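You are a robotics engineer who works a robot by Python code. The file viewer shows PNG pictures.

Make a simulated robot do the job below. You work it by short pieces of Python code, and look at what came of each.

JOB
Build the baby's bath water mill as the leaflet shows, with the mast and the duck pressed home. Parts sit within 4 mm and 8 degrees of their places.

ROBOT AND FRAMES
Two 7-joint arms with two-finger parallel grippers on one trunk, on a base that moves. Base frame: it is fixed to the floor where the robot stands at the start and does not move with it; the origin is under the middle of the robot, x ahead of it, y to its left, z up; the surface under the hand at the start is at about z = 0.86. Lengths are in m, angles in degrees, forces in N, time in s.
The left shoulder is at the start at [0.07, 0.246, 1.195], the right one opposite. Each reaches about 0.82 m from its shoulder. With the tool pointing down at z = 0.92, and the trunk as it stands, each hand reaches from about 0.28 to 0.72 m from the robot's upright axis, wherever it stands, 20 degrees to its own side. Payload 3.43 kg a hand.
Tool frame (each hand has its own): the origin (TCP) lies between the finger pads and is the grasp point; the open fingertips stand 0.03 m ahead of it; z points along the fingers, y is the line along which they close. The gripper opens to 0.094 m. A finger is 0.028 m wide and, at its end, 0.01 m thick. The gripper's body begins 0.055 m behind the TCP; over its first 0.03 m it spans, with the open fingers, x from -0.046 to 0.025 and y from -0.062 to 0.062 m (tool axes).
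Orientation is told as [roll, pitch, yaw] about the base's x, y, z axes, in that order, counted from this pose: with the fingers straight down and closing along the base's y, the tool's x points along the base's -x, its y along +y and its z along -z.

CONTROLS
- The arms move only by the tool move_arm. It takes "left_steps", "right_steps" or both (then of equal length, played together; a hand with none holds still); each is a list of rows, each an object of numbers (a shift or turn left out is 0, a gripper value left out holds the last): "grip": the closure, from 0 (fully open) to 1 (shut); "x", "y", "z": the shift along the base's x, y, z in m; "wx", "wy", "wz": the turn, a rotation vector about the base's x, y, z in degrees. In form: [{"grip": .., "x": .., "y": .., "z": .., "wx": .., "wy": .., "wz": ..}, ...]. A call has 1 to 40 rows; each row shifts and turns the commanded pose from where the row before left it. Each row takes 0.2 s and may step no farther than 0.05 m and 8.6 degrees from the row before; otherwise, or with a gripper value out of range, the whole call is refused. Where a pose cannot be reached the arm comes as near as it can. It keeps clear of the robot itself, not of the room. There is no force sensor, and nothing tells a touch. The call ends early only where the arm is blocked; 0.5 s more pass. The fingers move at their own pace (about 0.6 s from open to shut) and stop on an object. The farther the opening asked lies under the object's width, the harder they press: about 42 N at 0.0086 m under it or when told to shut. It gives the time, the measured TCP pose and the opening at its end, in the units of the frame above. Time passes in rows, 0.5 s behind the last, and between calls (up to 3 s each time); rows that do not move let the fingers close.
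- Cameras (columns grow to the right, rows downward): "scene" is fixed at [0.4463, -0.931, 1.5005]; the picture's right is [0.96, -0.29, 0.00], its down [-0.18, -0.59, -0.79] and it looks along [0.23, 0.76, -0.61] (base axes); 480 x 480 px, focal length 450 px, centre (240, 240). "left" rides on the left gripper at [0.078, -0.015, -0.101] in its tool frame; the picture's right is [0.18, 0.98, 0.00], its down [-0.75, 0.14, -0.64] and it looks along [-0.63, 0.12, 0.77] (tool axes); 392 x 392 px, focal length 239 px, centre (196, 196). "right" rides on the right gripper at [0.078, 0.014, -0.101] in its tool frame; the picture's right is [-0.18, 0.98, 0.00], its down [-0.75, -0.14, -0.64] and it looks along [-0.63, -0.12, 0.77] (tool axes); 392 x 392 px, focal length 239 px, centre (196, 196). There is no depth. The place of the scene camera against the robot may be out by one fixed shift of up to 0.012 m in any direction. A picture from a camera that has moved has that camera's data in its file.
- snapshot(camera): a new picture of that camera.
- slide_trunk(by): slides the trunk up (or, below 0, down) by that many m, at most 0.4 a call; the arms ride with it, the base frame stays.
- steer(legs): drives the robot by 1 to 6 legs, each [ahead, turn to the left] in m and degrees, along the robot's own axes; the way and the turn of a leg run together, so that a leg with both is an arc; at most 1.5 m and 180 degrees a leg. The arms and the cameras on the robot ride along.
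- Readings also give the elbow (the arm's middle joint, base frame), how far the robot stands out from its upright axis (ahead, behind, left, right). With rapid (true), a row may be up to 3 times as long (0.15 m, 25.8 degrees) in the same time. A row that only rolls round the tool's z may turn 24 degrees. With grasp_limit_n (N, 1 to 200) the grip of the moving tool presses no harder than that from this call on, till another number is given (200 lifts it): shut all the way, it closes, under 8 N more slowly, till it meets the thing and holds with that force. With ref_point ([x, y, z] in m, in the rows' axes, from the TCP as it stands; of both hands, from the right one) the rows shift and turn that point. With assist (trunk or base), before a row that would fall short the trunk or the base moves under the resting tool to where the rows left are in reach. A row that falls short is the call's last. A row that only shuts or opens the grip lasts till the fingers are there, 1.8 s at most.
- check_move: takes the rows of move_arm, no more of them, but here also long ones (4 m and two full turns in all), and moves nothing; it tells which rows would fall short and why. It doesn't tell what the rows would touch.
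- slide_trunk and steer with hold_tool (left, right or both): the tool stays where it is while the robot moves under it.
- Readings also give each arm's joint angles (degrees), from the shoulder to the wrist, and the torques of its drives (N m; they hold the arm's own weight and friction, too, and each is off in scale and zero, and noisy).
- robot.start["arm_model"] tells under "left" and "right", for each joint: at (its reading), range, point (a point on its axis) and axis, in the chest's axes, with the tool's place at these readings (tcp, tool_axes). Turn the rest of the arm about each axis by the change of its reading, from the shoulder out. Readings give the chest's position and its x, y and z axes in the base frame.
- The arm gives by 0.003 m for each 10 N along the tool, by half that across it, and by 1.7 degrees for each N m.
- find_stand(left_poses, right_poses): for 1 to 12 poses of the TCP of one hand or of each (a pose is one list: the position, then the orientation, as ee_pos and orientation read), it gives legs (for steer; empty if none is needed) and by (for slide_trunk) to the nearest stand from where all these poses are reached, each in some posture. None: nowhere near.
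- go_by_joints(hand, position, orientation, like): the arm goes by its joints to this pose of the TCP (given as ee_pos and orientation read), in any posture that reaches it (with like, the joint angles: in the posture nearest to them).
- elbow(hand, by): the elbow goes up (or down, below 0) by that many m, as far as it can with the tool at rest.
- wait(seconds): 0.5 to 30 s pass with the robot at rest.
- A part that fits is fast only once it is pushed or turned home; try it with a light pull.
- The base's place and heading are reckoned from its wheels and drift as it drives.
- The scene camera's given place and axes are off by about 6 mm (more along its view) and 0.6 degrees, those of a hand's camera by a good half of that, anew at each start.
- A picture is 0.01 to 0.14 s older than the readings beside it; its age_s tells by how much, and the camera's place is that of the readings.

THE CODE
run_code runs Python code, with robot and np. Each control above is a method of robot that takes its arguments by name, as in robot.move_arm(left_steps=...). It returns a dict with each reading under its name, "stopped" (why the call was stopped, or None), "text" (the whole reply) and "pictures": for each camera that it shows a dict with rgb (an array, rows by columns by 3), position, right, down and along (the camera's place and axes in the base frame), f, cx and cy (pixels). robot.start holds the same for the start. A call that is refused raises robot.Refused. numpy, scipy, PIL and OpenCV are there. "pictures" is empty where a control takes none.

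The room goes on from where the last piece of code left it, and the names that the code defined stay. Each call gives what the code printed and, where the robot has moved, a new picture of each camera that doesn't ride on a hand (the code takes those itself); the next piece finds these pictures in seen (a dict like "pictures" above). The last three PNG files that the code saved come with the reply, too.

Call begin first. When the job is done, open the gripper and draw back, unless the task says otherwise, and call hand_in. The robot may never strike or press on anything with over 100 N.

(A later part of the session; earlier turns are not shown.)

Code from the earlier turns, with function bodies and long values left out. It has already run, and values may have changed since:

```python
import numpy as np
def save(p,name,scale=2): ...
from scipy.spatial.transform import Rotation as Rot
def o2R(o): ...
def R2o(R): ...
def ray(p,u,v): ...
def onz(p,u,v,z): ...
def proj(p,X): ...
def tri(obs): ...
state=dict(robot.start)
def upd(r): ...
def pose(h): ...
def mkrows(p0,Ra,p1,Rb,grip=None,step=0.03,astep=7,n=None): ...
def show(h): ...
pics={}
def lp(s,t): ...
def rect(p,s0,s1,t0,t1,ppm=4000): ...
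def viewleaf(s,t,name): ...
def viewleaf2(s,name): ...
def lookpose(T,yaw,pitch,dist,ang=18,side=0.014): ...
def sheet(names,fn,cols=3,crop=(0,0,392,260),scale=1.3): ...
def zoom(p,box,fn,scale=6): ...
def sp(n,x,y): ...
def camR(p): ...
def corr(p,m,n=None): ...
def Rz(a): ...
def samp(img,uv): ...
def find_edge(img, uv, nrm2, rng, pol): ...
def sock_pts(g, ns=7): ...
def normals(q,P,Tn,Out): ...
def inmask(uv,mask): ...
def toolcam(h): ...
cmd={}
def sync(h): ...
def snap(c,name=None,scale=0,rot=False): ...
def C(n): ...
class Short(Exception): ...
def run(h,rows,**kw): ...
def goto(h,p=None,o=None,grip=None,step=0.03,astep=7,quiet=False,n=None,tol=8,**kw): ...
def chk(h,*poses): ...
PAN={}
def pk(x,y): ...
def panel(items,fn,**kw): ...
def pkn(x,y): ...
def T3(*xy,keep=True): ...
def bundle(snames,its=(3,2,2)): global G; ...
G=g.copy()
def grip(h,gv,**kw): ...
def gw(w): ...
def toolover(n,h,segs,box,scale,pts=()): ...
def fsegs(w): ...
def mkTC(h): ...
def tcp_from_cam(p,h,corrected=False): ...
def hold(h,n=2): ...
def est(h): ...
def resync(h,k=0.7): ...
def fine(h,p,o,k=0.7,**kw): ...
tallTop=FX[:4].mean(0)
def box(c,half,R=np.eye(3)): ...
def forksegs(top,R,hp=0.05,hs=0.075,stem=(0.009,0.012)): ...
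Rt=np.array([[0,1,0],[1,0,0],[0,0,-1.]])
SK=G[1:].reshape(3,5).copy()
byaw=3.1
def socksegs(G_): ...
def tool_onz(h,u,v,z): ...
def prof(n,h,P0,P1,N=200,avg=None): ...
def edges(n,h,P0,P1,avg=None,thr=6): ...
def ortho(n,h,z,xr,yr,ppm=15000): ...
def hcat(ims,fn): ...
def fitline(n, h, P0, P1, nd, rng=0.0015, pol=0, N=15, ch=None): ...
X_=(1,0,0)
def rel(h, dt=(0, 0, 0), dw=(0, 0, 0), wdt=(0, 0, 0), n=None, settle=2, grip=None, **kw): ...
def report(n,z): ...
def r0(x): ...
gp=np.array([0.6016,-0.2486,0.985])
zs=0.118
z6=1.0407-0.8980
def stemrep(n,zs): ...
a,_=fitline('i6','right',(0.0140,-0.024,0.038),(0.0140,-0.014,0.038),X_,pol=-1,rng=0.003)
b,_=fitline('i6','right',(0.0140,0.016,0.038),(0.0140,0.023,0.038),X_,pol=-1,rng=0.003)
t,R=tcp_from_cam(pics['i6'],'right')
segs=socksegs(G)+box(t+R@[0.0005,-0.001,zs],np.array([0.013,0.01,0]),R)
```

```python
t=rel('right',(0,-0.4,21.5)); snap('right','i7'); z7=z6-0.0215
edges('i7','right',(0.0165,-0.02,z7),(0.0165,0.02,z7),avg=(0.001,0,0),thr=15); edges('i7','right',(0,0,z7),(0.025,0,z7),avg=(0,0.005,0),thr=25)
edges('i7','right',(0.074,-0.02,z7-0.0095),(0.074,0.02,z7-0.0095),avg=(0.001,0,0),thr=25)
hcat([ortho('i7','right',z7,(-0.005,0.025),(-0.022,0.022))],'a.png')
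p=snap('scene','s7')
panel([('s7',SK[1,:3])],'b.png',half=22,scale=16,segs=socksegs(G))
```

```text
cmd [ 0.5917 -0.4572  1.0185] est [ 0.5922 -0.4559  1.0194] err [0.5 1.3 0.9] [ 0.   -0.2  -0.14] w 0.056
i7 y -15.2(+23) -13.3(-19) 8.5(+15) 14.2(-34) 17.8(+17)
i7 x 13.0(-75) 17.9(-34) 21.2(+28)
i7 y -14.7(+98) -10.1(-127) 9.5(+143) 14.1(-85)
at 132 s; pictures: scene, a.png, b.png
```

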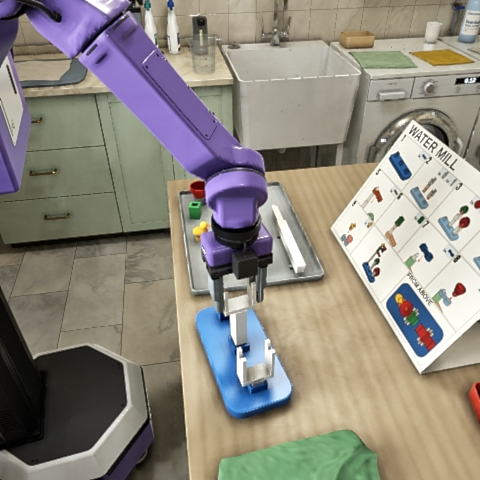

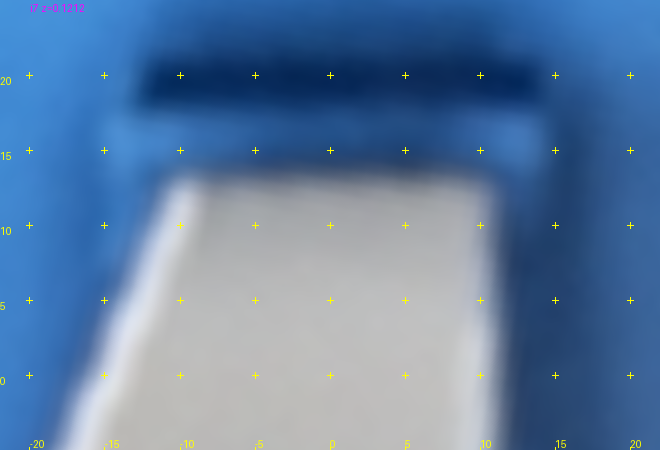

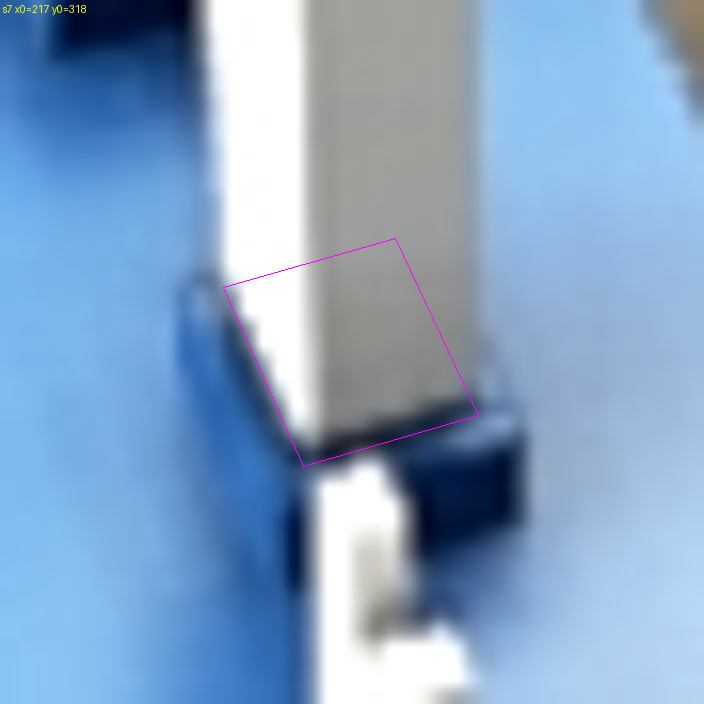

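```python
t=rel('right',(-0.9,-0.5,0)); snap('right','i8')
edges('i8','right',(0.0165,-0.02,z7),(0.0165,0.02,z7),avg=(0.001,0,0),thr=15); edges('i8','right',(0,0,z7),(0.025,0,z7),avg=(0,0.005,0),thr=25)
edges('i8','right',(0.074,-0.02,z7-0.0095),(0.074,0.02,z7-0.0095),avg=(0.001,0,0),thr=25)
print(state['right_joint torques'])
def press(h,total,step,lim,dirn=(0,0,-1),verbose=True):
    # move along world dirn in steps until the arm lags by more than lim mm
    d=np.array(dirn,float); done=0; e0=(est(h)[0]-cmd[h][0])@d*1e3
    while done<total-1e-6:
        s=min(step,total-done); p0,Ra=cmd[h]; p=p0+d*s*1e-3
        r=run(h,mkrows(p0,Ra,p,Ra,None,0.002)+[{}]); cmd[h]=(p,Ra); done+=s
        t,R=est(h); lag=-((t-p)@d*1e3)
        if verbose: print('done %.1f'%done,'est',t,'lag %.1f'%lag,Rot.from_matrix(R@Ra.T).as_rotvec(degrees=True).round(1),state[h+'_joint torques'],state[h+'_width'])
        if r.get('stopped'): print(r['text']); sync(h); break
        if lag>lim: break
    return t
press('right',22,3,3.2)
snap('right','i9');p=snap('scene','s8')
panel([('s8',SK[1,:3]+[0,0,0.03]),('i9',(190,110))],'b.png',half=60,scale=6)
```

```text
cmd [ 0.5912 -0.4581  1.0185] est [ 0.5922 -0.456   1.0191] err [0.9 2.1 0.6] [ 0.01 -0.2  -0.14] w 0.056
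i8 y -15.1(+23) -13.2(-20) 14.2(-36) 18.1(+15)
i8 x 13.0(-70) 17.9(-34) 21.2(+26)
i8 y -14.8(+95) -10.2(-123) 9.5(+138) 14.2(-81)
[12.74, -5.9, 1.16, -5.62, -0.06, -0.15, -0.03]
done 3.0 est [ 0.5909 -0.4565  1.0167] lag 1.2 [-0.  -0.2 -0.1] [12.09, -5.32, 1.61, -5.93, 0.08, -0.24, -0.03] 0.056
done 6.0 est [ 0.5917 -0.4561  1.013 ] lag 0.5 [-0.1 -0.2 -0.1] [12.17, -5.37, 1.38, -6.09, 0.0, -0.22, -0.04] 0.056
done 9.0 est [ 0.5915 -0.4572  1.0111] lag 1.6 [-0.1 -0.2 -0.1] [12.16, -5.61, 1.35, -5.87, -0.02, -0.06, -0.03] 0.056
done 12.0 est [ 0.5924 -0.457   1.0085] lag 2.0 [-0.1 -0.2 -0.1] [12.23, -5.85, 1.35, -6.01, 0.0, -0.16, 0.0] 0.056
done 15.0 est [ 0.5916 -0.4566  1.0043] lag 0.8 [-0.1 -0.2 -0.1] [12.31, -5.22, 1.33, -5.77, 0.0, -0.21, -0.05] 0.056
done 18.0 est [ 0.591  -0.4571  1.0023] lag 1.8 [-0.1 -0.2 -0.1] [11.53, -5.71, 1.03, -4.94, -0.11, 0.01, -0.05] 0.056
done 21.0 est [ 0.5911 -0.4556  1.0026] lag 5.1 [-0.2 -0.2 -0. ] [8.81, -4.29, 1.08, -3.63, 0.05, -0.12, 0.02] 0.056
at 138 s; pictures: scene, b.png
```

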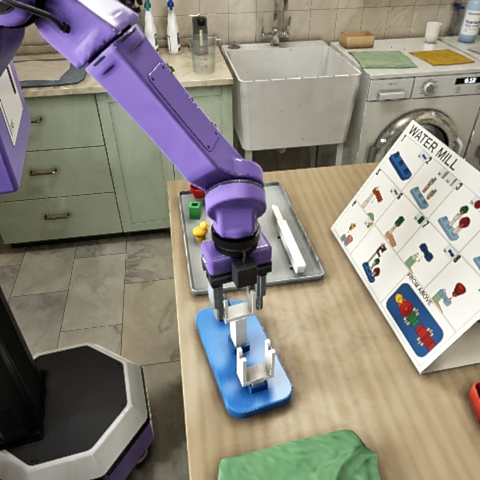

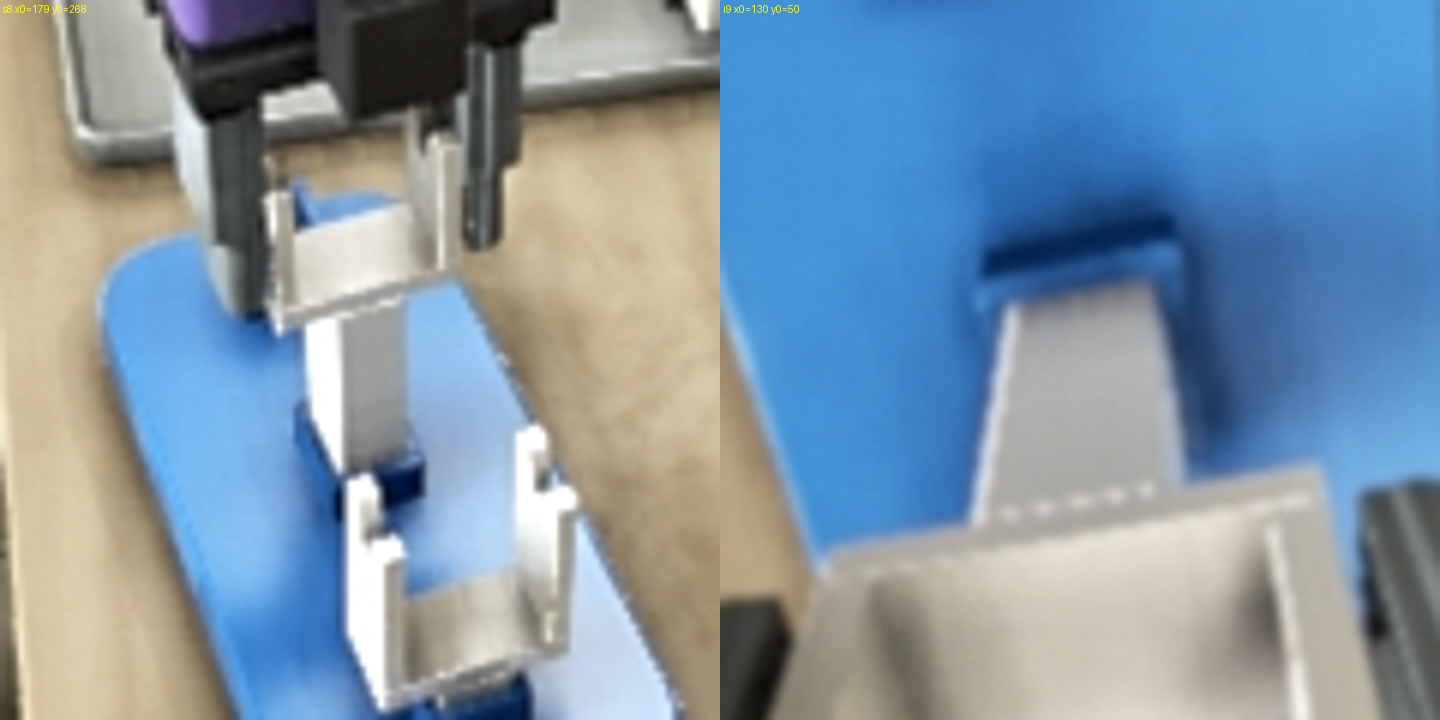

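```python
rel('right',(0,0,-4),n=2)
grip('right',gw(0.075))
goto('right',cmd['right'][0]+[0,0,0.07],None,step=0.015,quiet=True); hold('right'); snap('right','k1')
goto('right',[0.60,-0.53,1.075],[0,0,-87],grip=0,quiet=True); hold('right'); snap('right','k2')
goto('right',[0.62,-0.50,1.08],[0,0,3],quiet=True); hold('right'); snap('right','k3')
goto('right',[0.70,-0.30,1.10],[0,0,-6],quiet=True)
vs=[([0.70,-0.215,1.02],[0,0,-6]),([0.76,-0.215,1.02],[0,12,-6]),([0.72,-0.25,1.01],[0,0,-96]),([0.72,-0.16,1.02],[0,0,-96])]
for i,(p,o) in enumerate(vs):
    goto('right',p,o,quiet=True); hold('right'); snap('right','w%d'%i)
sheet(['k1','k2','k3'],'a.png',cols=2,scale=1.9)
sheet(['w%d'%i for i in range(4)],'sheet.png',cols=2,scale=1.9)
```

```text
cmd [ 0.5912 -0.4581  1.0015] est [ 0.5904 -0.4559  1.0025] err [-0.8  2.2  1. ] [ 0.03 -0.27 -0.08] w 0.056
width 0.0747
at 159 s; pictures: scene, a.png, sheet.png
```

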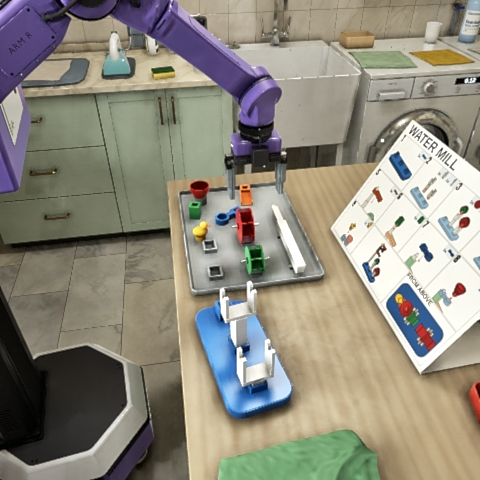

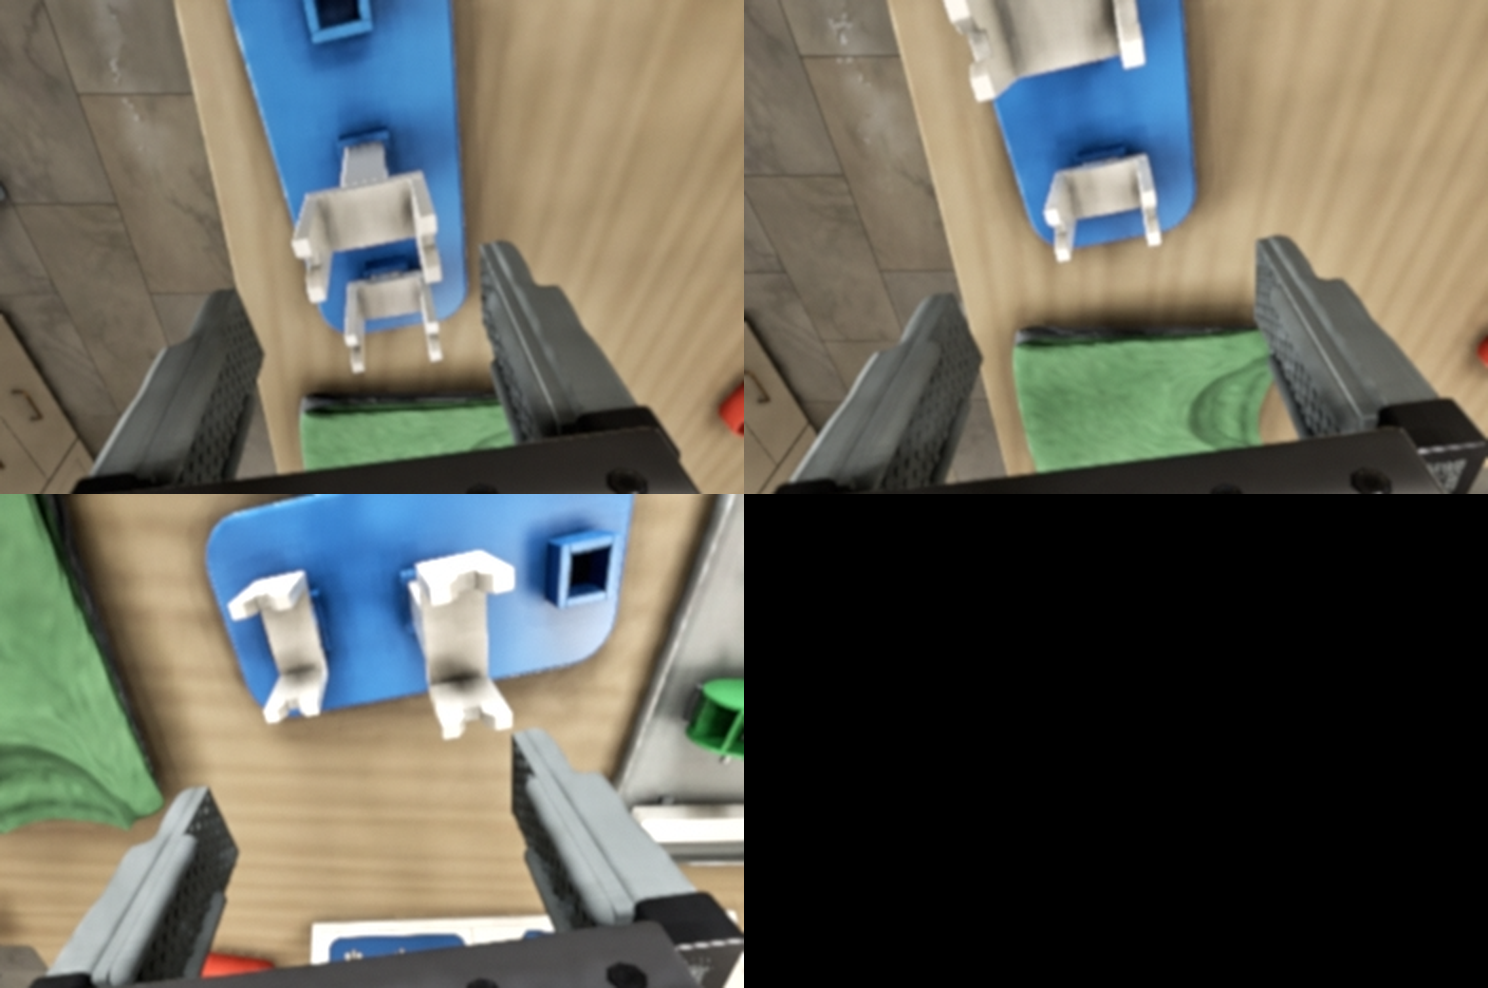

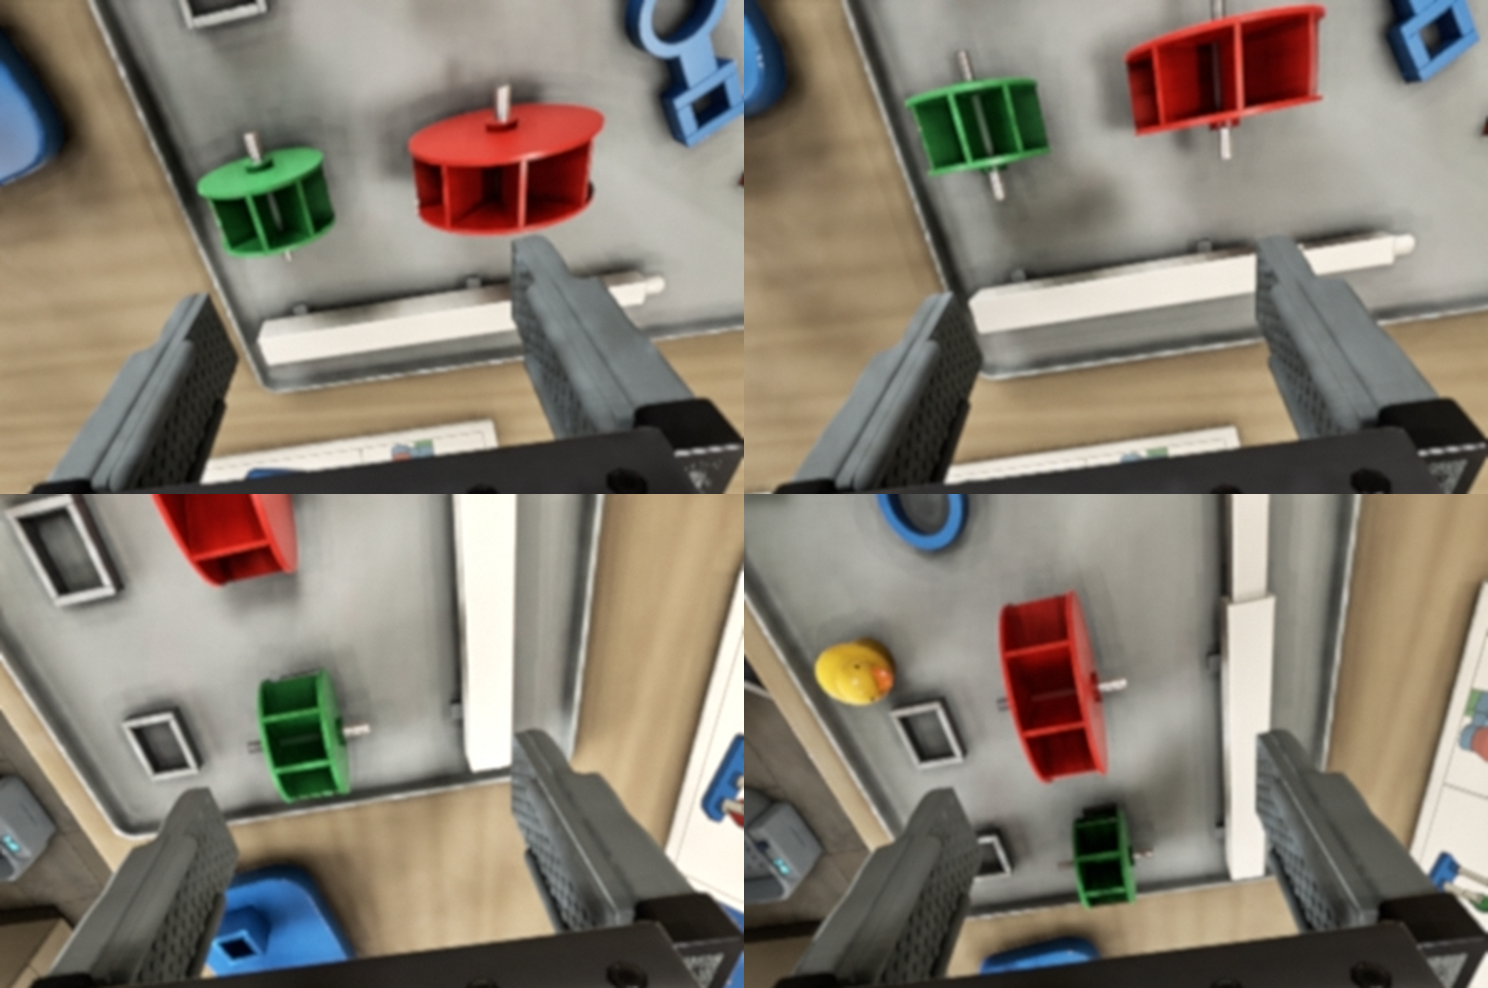

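```python
panel([(n,[0.705,-0.165,0.905]) for n in ['w0','w1','w3','f3','f5','t1']][:4]+[('h4',[0.69,-0.165,0.905]),('t1',[0.705,-0.165,0.905])],'a.png',half=60,scale=4); PA=dict(PAN)
panel([(n,[0.695,-0.258,0.895]) for n in ['w0','w1','w2','f3','f5','f4']],'b.png',half=48,scale=5); PB=dict(PAN)
panel([('k1',[0.592,-0.457,1.0]),('k2',[0.592,-0.457,1.0]),('k3',[0.592,-0.457,1.0]),('k1',[0.596,-0.536,0.955]),('k2',[0.596,-0.536,0.955]),('k3',[0.596,-0.536,0.955])],'c.png',half=60,scale=4); PC=dict(PAN)
```

```text
at 159 s; pictures: a.png, b.png, c.png
```

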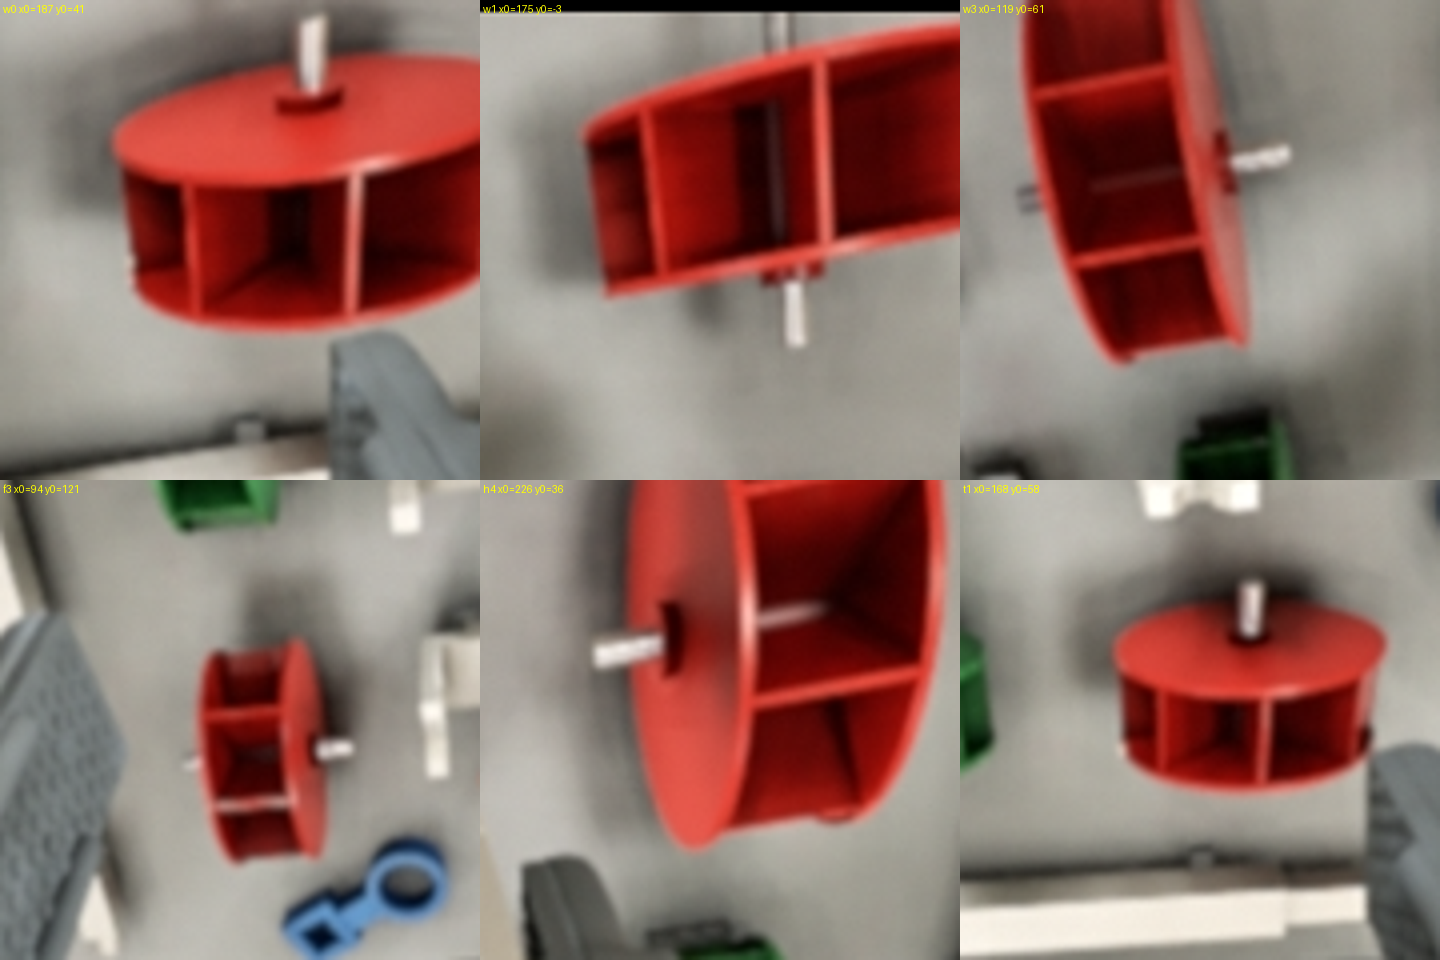

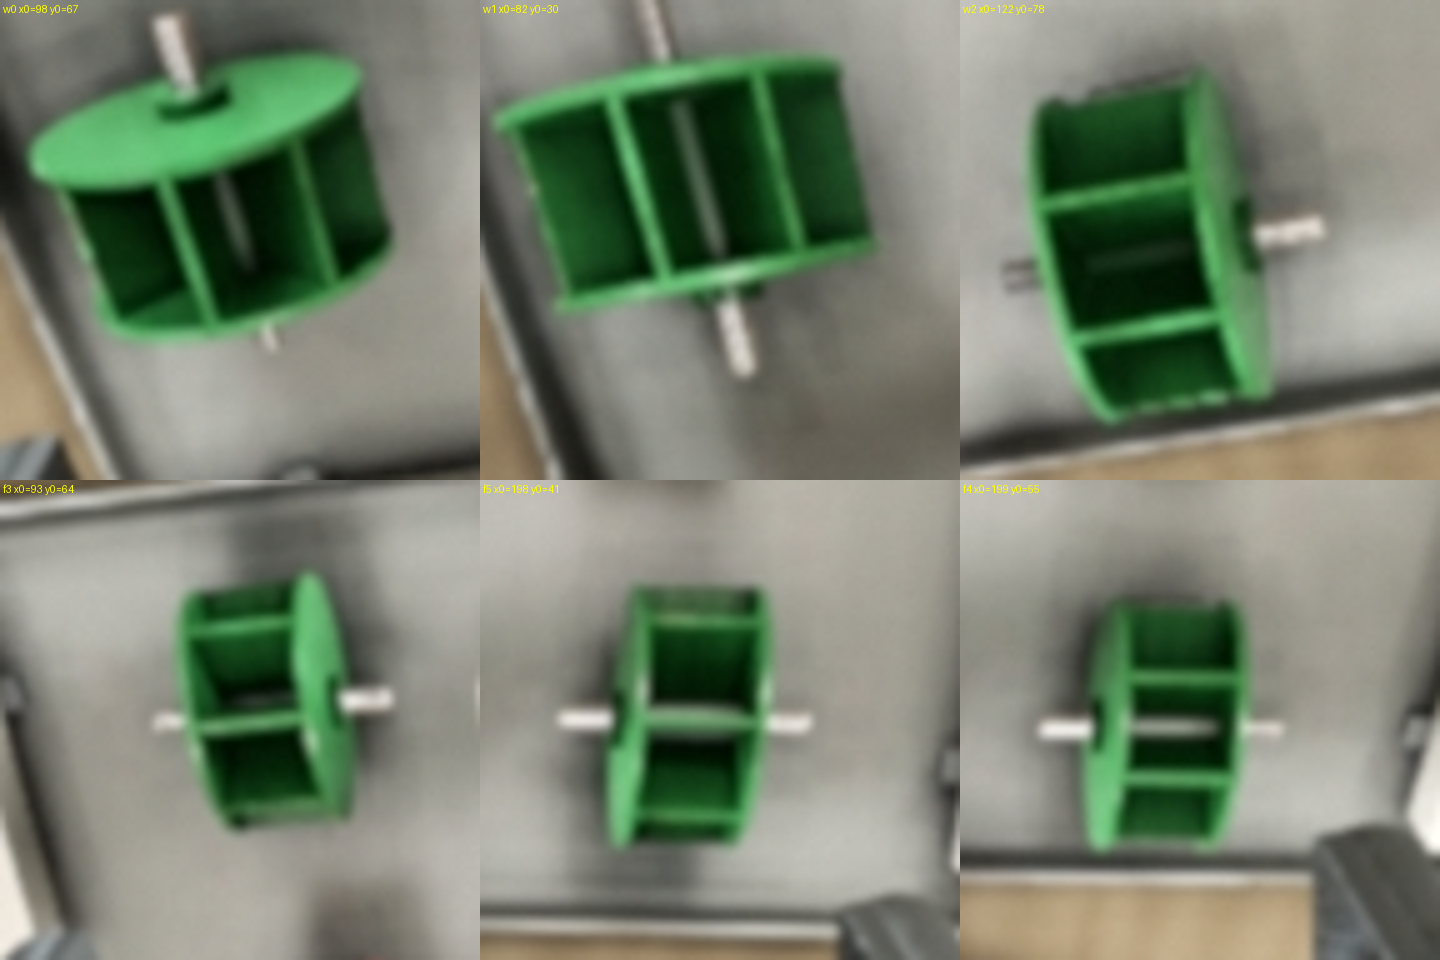

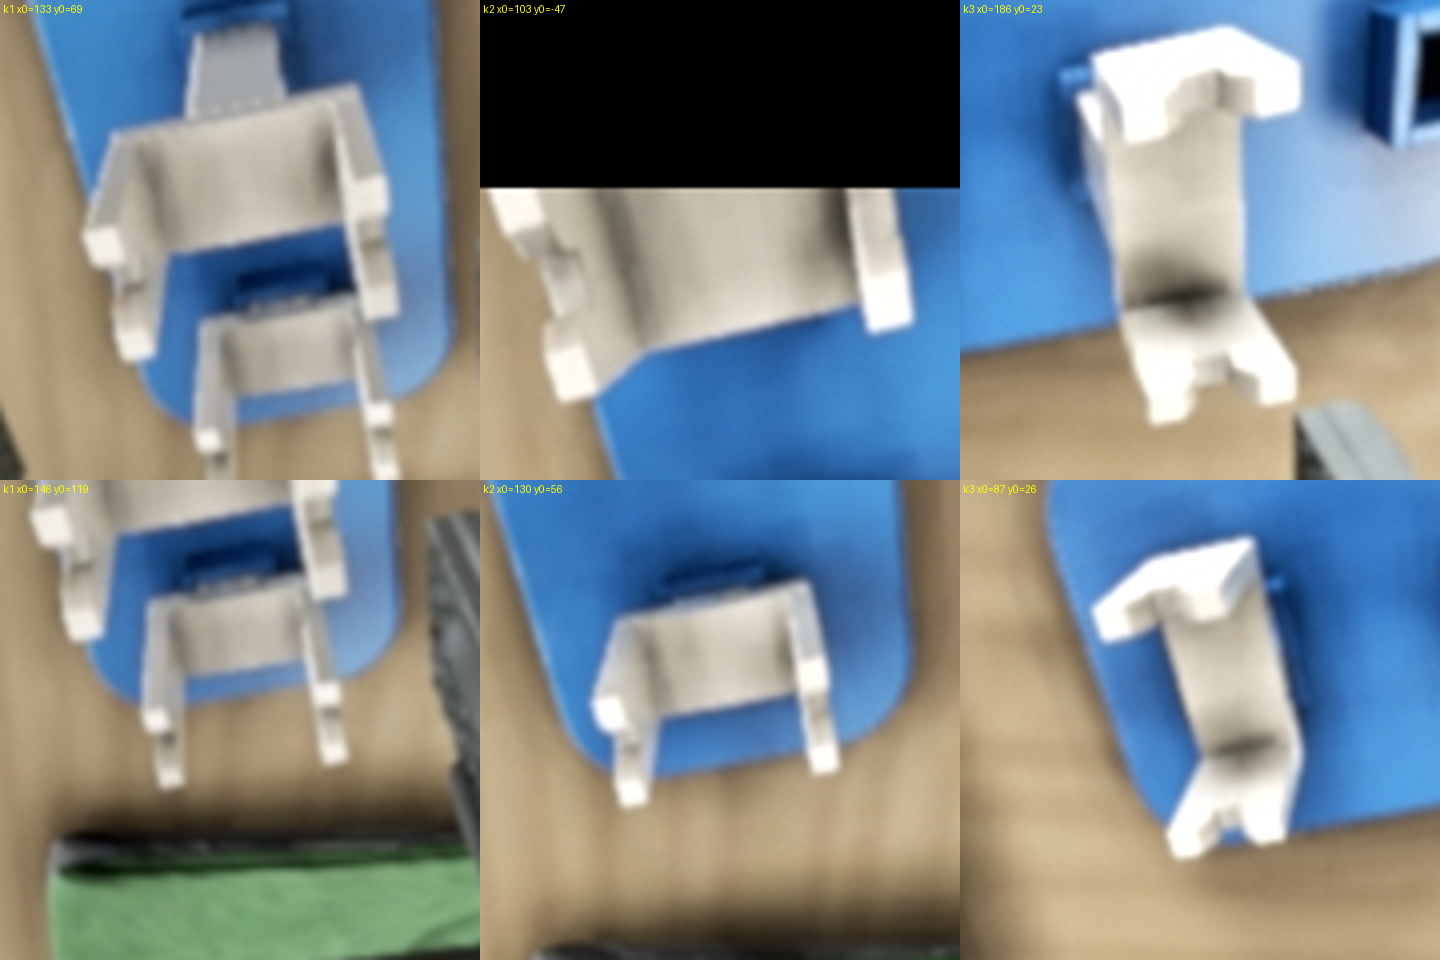

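```python
PAN.update(PA)
rm=T3((315,18),(1019,201),(352,748),(596,657),(1252,582),keep=False)
rp=T3((796,345),(1289,154),(186,765),keep=False)
PAN.update(PB)
gm=T3((169,18),(1005,278),(391,699),(560,719),(1041,730),keep=False)
gpp=T3((744,375),(1323,226),(154,723),(811,724),(1284,729),keep=False)
for a,b in((rm,rp),(gm,gpp)):
    d=b-a; print((a+b)/2,np.linalg.norm(d),np.degrees(np.arctan2(d[1],d[0])))
PAN.update(PC)
t1_=T3((102,243),(518,200),(1276,98),keep=False);t2_=T3((137,345),(569,382),(1146,126),keep=False);t3_=T3((371,193),(1276,388),keep=False);t4_=T3((380,302),(890,309),(1168,409),keep=False)
s1_=T3((156,719),(610,713),(1208,605),keep=False);s2_=T3((171,779),(633,793),(1116,626),keep=False);s3_=T3((328,695),(813,671),(1268,828),keep=False);s4_=T3((335,755),(825,761),(1187,843),keep=False)
tallF=(t1_+t2_+t3_+t4_)/4; shortF=(s1_+s2_+s3_+s4_)/4
for d in((t3_+t4_-t1_-t2_),(s3_+s4_-s1_-s2_)): print(np.degrees(np.arctan2(d[1],d[0])))
print(tallF,shortF)
redC=(rm+rp)/2; grnC=(gm+gpp)/2
def circ(c,R,r,n=32):
    V=[np.array(c)+R@[0,r*np.cos(a),r*np.sin(a)] for a in np.linspace(0,2*np.pi,n+1)]
    return list(zip(V[:-1],V[1:]))
def wheelsegs(c,R,r,hw=0.015): return circ(c+R@[hw,0,0],R,r)+circ(c-R@[hw,0,0],R,r)+[(c-R@[0.032,0,0],c+R@[0.032,0,0])]
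sg=wheelsegs(redC,Rz(-6.5),0.042)+wheelsegs(grnC,Rz(-6.5),0.031)
panel([('w0',redC),('w3',redC),('w0',grnC),('w2',grnC)],'a.png',half=70,scale=4,cols=2,segs=sg)
```

```text
[ 0.6682 -0.1456  0.904 ] [(-1.2, 0.6), (-0.7, 0.4), (-0.2, 0.0), (0.5, -1.1), (0.3, -0.3)]
[ 0.7294 -0.1527  0.9048] [(1.0, 0.5), (-0.9, 0.3), (-0.2, -0.4)]
[ 0.6558 -0.2549  0.8945] [(-1.1, -0.7), (-0.2, 0.8), (-0.0, 0.2), (0.2, 0.3), (0.7, -1.2)]
[ 0.7176 -0.2621  0.8946] [(0.9, 0.1), (-0.2, 0.6), (0.1, 0.3), (-0.2, 0.7), (0.2, -0.1)]
[ 0.6988 -0.1491  0.9044] 0.06166467038026884 -6.5681362900665095
[ 0.6867 -0.2585  0.8946] 0.062132663277495975 -6.6475112912076195
[ 0.5693 -0.4485  1.0145] [(-0.0, 1.0), (0.8, -2.0), (-0.2, -1.1)]
[ 0.5705 -0.4683  1.0161] [(-1.2, 1.4), (1.7, -3.0), (-1.0, -0.4)]
[ 0.6156 -0.4455  1.013 ] [(-0.4, -0.2), (-0.2, 0.4)]
[ 0.6158 -0.4657  1.0149] [(-0.6, 0.9), (0.7, -3.1), (-1.2, -0.0)]
[ 0.5732 -0.5273  0.9639] [(-0.5, 0.6), (0.8, -1.0), (-0.4, -0.3)]
[ 0.5745 -0.5459  0.9662] [(-0.5, 0.3), (0.5, -0.6), (-0.4, 0.2)]
[ 0.6185 -0.5246  0.9644] [(-0.8, 0.0), (0.7, -0.2), (-0.1, 0.2)]
[ 0.6195 -0.544   0.9654] [(-0.8, 0.2), (0.5, -1.0), (-0.6, 0.5)]
3.46364254459749
2.8508391151461536
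[ 0.5928 -0.457   1.0146] [ 0.5964 -0.5355  0.965 ]
at 159 s; pictures: a.png
```

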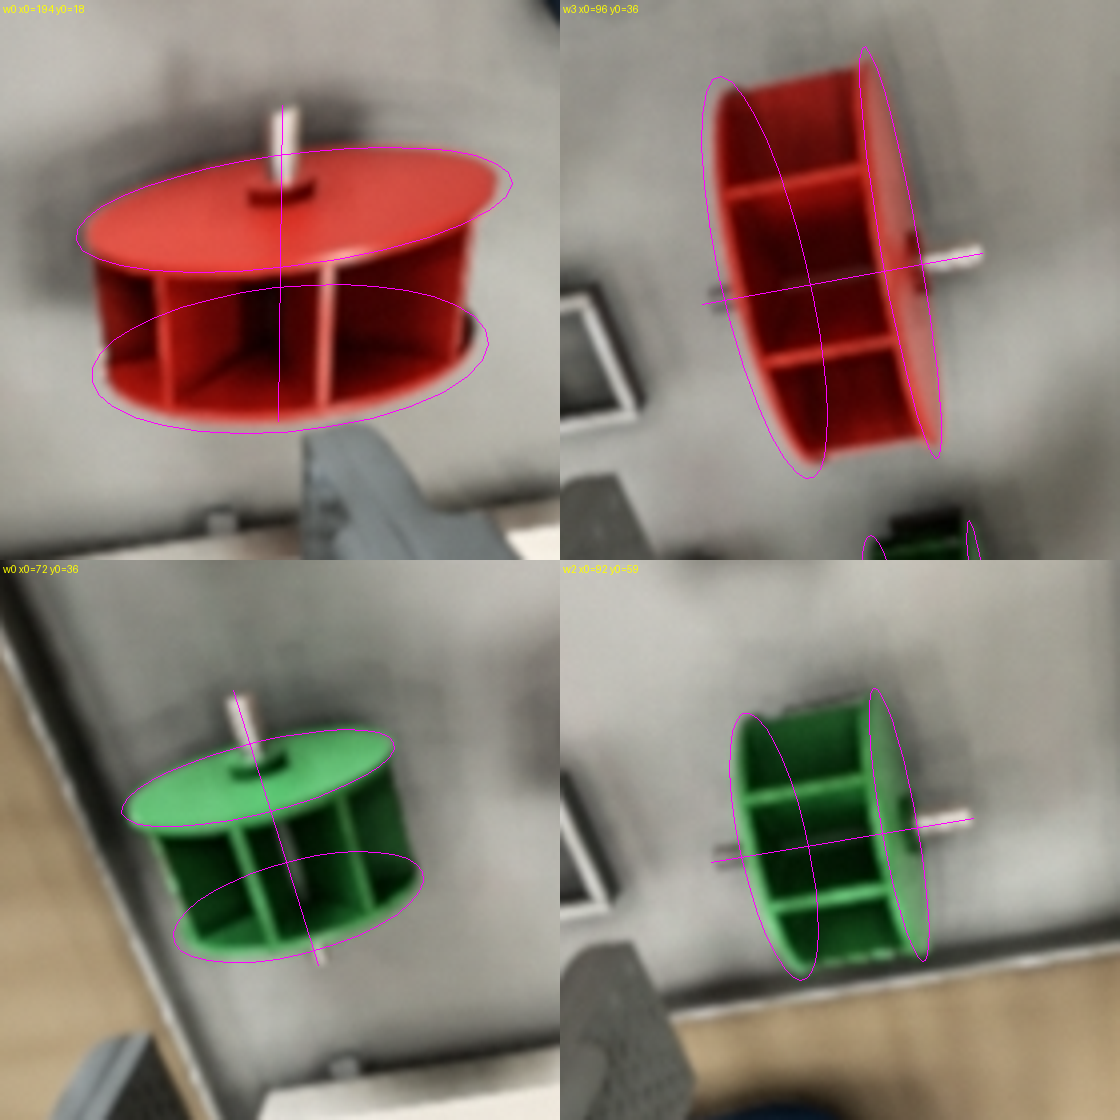

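```python
fine('right',[*redC[:2],0.99],[0,0,-96.5],grip=gw(0.055))
gp=np.array([*redC[:2],redC[2]+0.053])
goto('right',gp,None,step=0.012); hold('right'); tg=est('right')[0]; print(tg); snap('right','h8')
grip('right',1,grasp_limit_n=20); snap('right','h9')
goto('right',gp+[0,0,0.02],None,step=0.007,quiet=True)
goto('right',gp+[0,0,0.06],None,step=0.02); hold('right'); snap('right','h10')
sheet(['h8','h9','h10'],'sheet.png',cols=2,crop=(80,20,310,250),scale=3)
```

```text
resync [-2.3  0.6  1. ] [ 0.09 -0.39  0.03]
at [ 0.6984 -0.1485  0.9925] err [-0.4  0.6  2.5] [-0.31  0.23  0.04] q [129.4, -12.9, 3.5, 84.7, 21.0, -51.5, 116.9]
right cmd [ 0.6988 -0.1491  0.9574] [  0.    0.  -96.5] err [1.6 0.7 1.3] [-0.3  0.2 -0. ] w 0.0548 q [124.6, -13.4, 2.7, 83.0, 20.3, -47.9, 115.7]
[ 0.6992 -0.1487  0.9581]
width 0.029
right cmd [ 0.6988 -0.1491  1.0174] [  0.    0.  -96.5] err [1.4 2.6 0.6] [-0.2  0.2 -0. ] w 0.029 q [132.7, -11.8, 4.9, 85.2, 20.3, -54.8, 119.0]
at 168 s; pictures: scene, sheet.png
```

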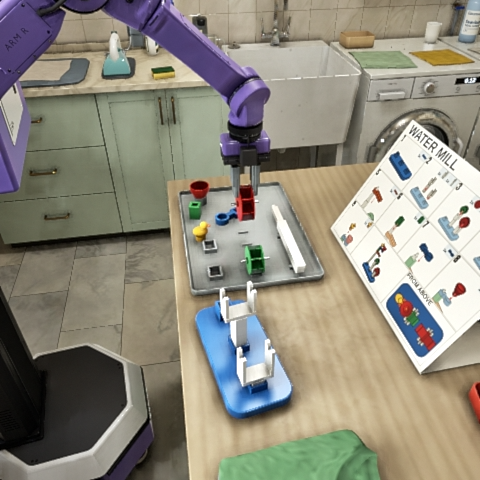

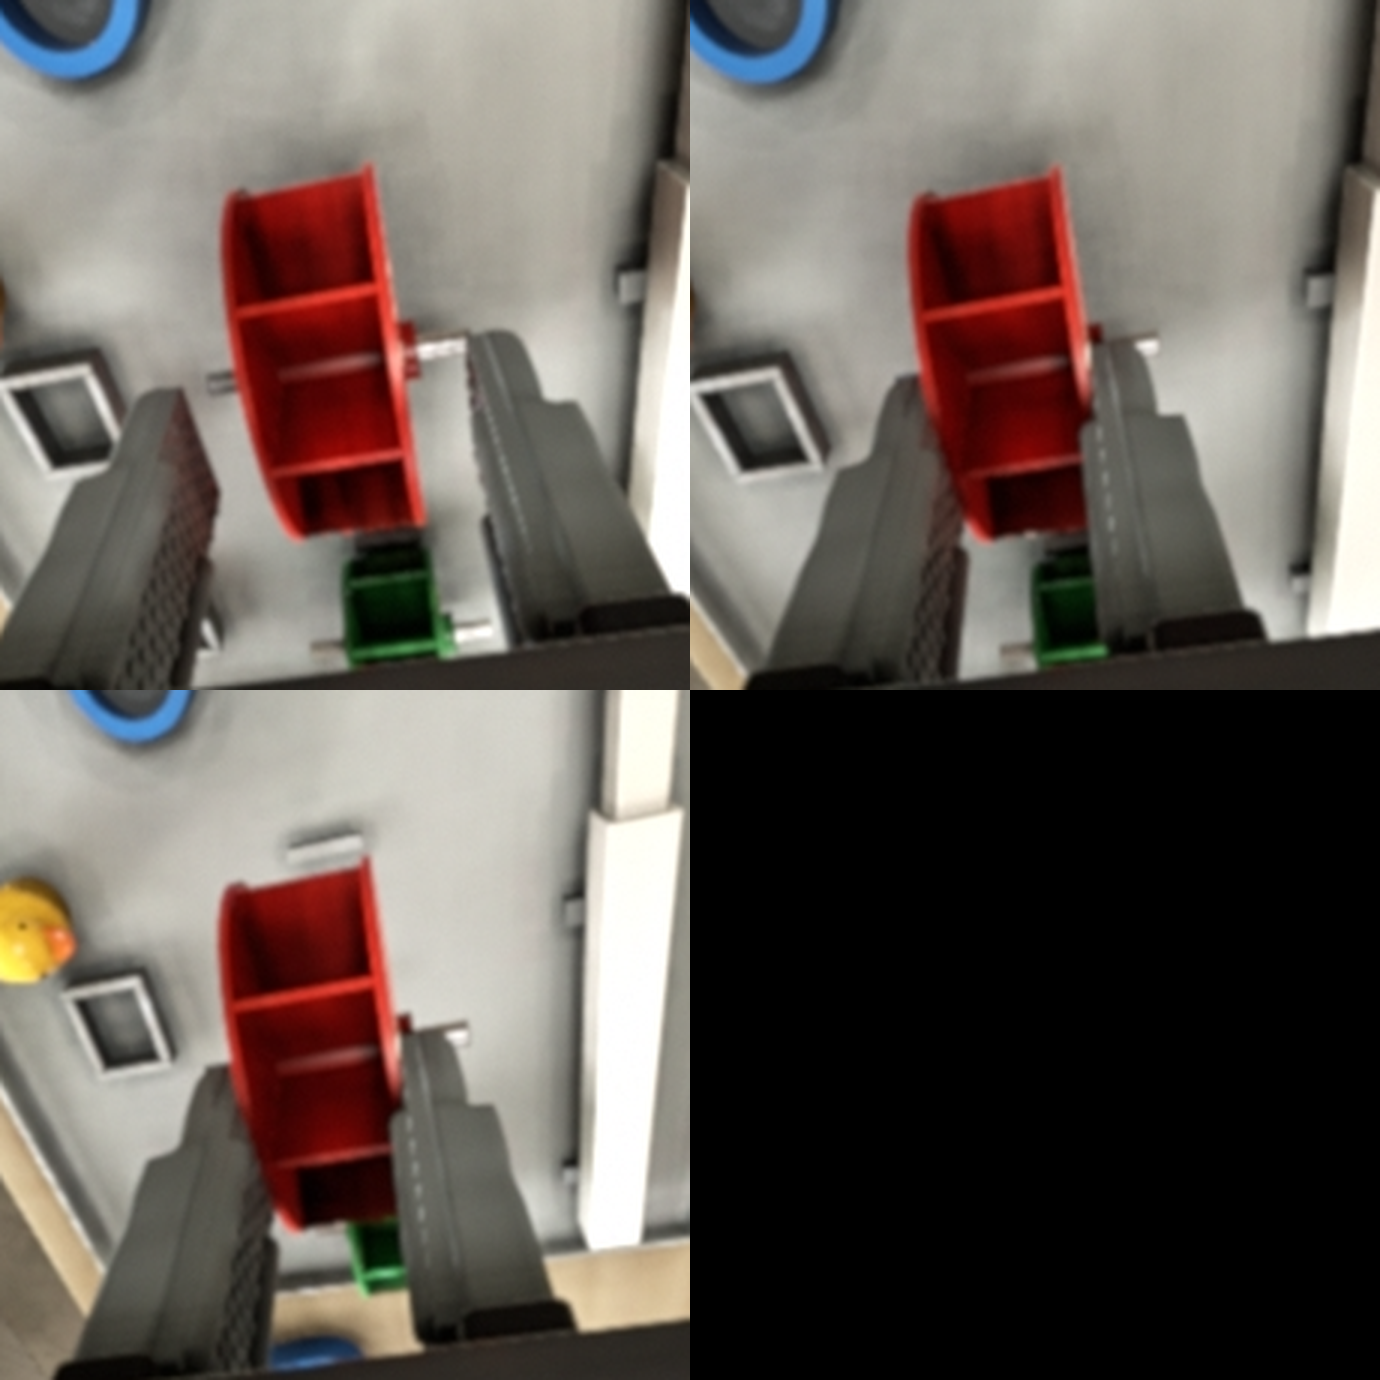

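```python
goto('right',[0.70,-0.17,1.07],None,quiet=True)
goto('right',[0.69,-0.535,1.08],[0,0,-87],quiet=True)
fine('right',[0.5964,-0.5358,1.064],[0,0,-87]); snap('right','m0'); p=snap('scene','s9')
def forkover(top,yaw,hp):
    s=[];R=Rz(yaw)
    for sx in(-1,1): s+=box(top+R@[sx*0.023,0,-hp/2],np.array([0.003,0.013,hp/2]),R)
    return s
t,R=tcp_from_cam(pics['m0'],'right')
sg=forkover(shortF,3,0.052)+wheelsegs(t+R@[0,0,0.0537],R@Rt,0.039,0.0145)
panel([('m0',(190,130))],'a.png',half=75,scale=6,segs=sg)
panel([('s9',shortF+[0,0,0.01])],'b.png',half=45,scale=9,segs=sg)
```

```text
resync [-1.2 -0.9 -0.3] [ 0.09 -0.1  -0.07]
at [ 0.597  -0.5358  1.065 ] err [0.6 0.  1. ] [ 0.04 -0.09 -0.03] q [150.5, 29.0, -25.2, 91.0, 2.8, -58.7, 74.6]
at 175 s; pictures: scene, a.png, b.png
```

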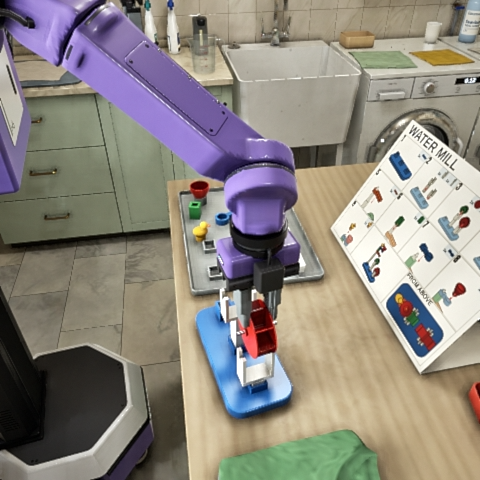

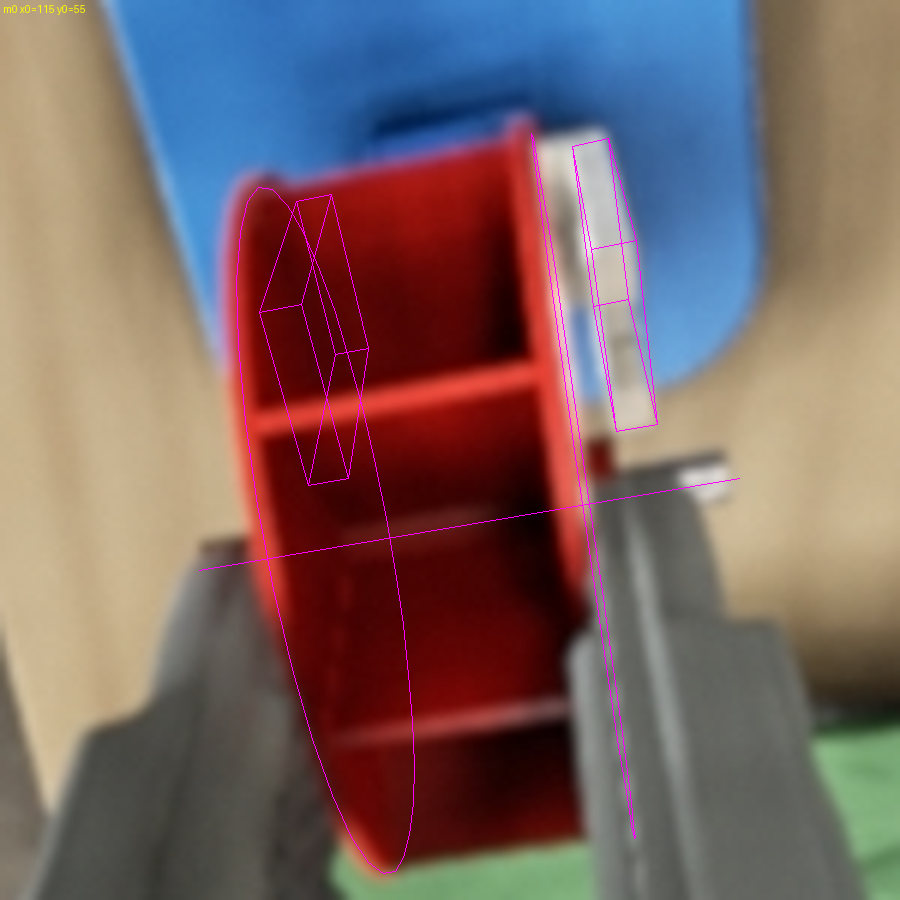

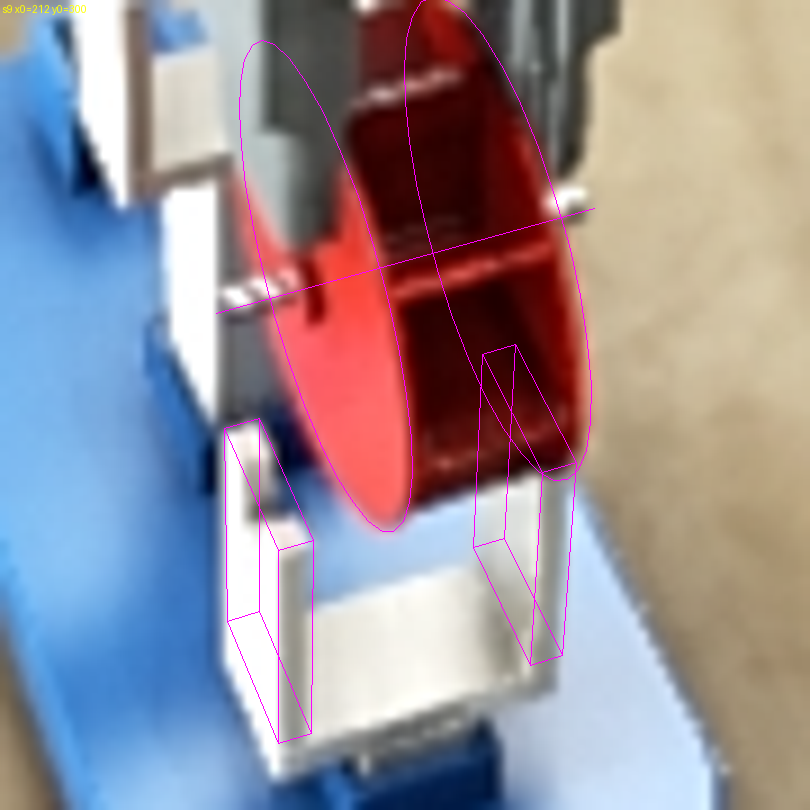

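```python
goto('right',[0.5970,-0.5362,1.023],None,step=0.01); hold('right'); print(est('right')[0]); snap('right','m1'); p=snap('scene','s10')
panel([('m1',(190,130))],'a.png',half=65,scale=7,segs=forkover(shortF,3,0.052))
panel([('s10',shortF+[0,0,0.0])],'b.png',half=35,scale=11)
```

```text
right cmd [ 0.597  -0.5362  1.023 ] [  0.   0. -87.] err [ 1.2  1.  -0.7] [ 0.1 -0.1  0.1] w 0.029 q [145.0, 31.7, -23.1, 90.2, 0.2, -53.2, 73.4]
[ 0.5981 -0.5363  1.0217]
at 177 s; pictures: scene, a.png, b.png
```

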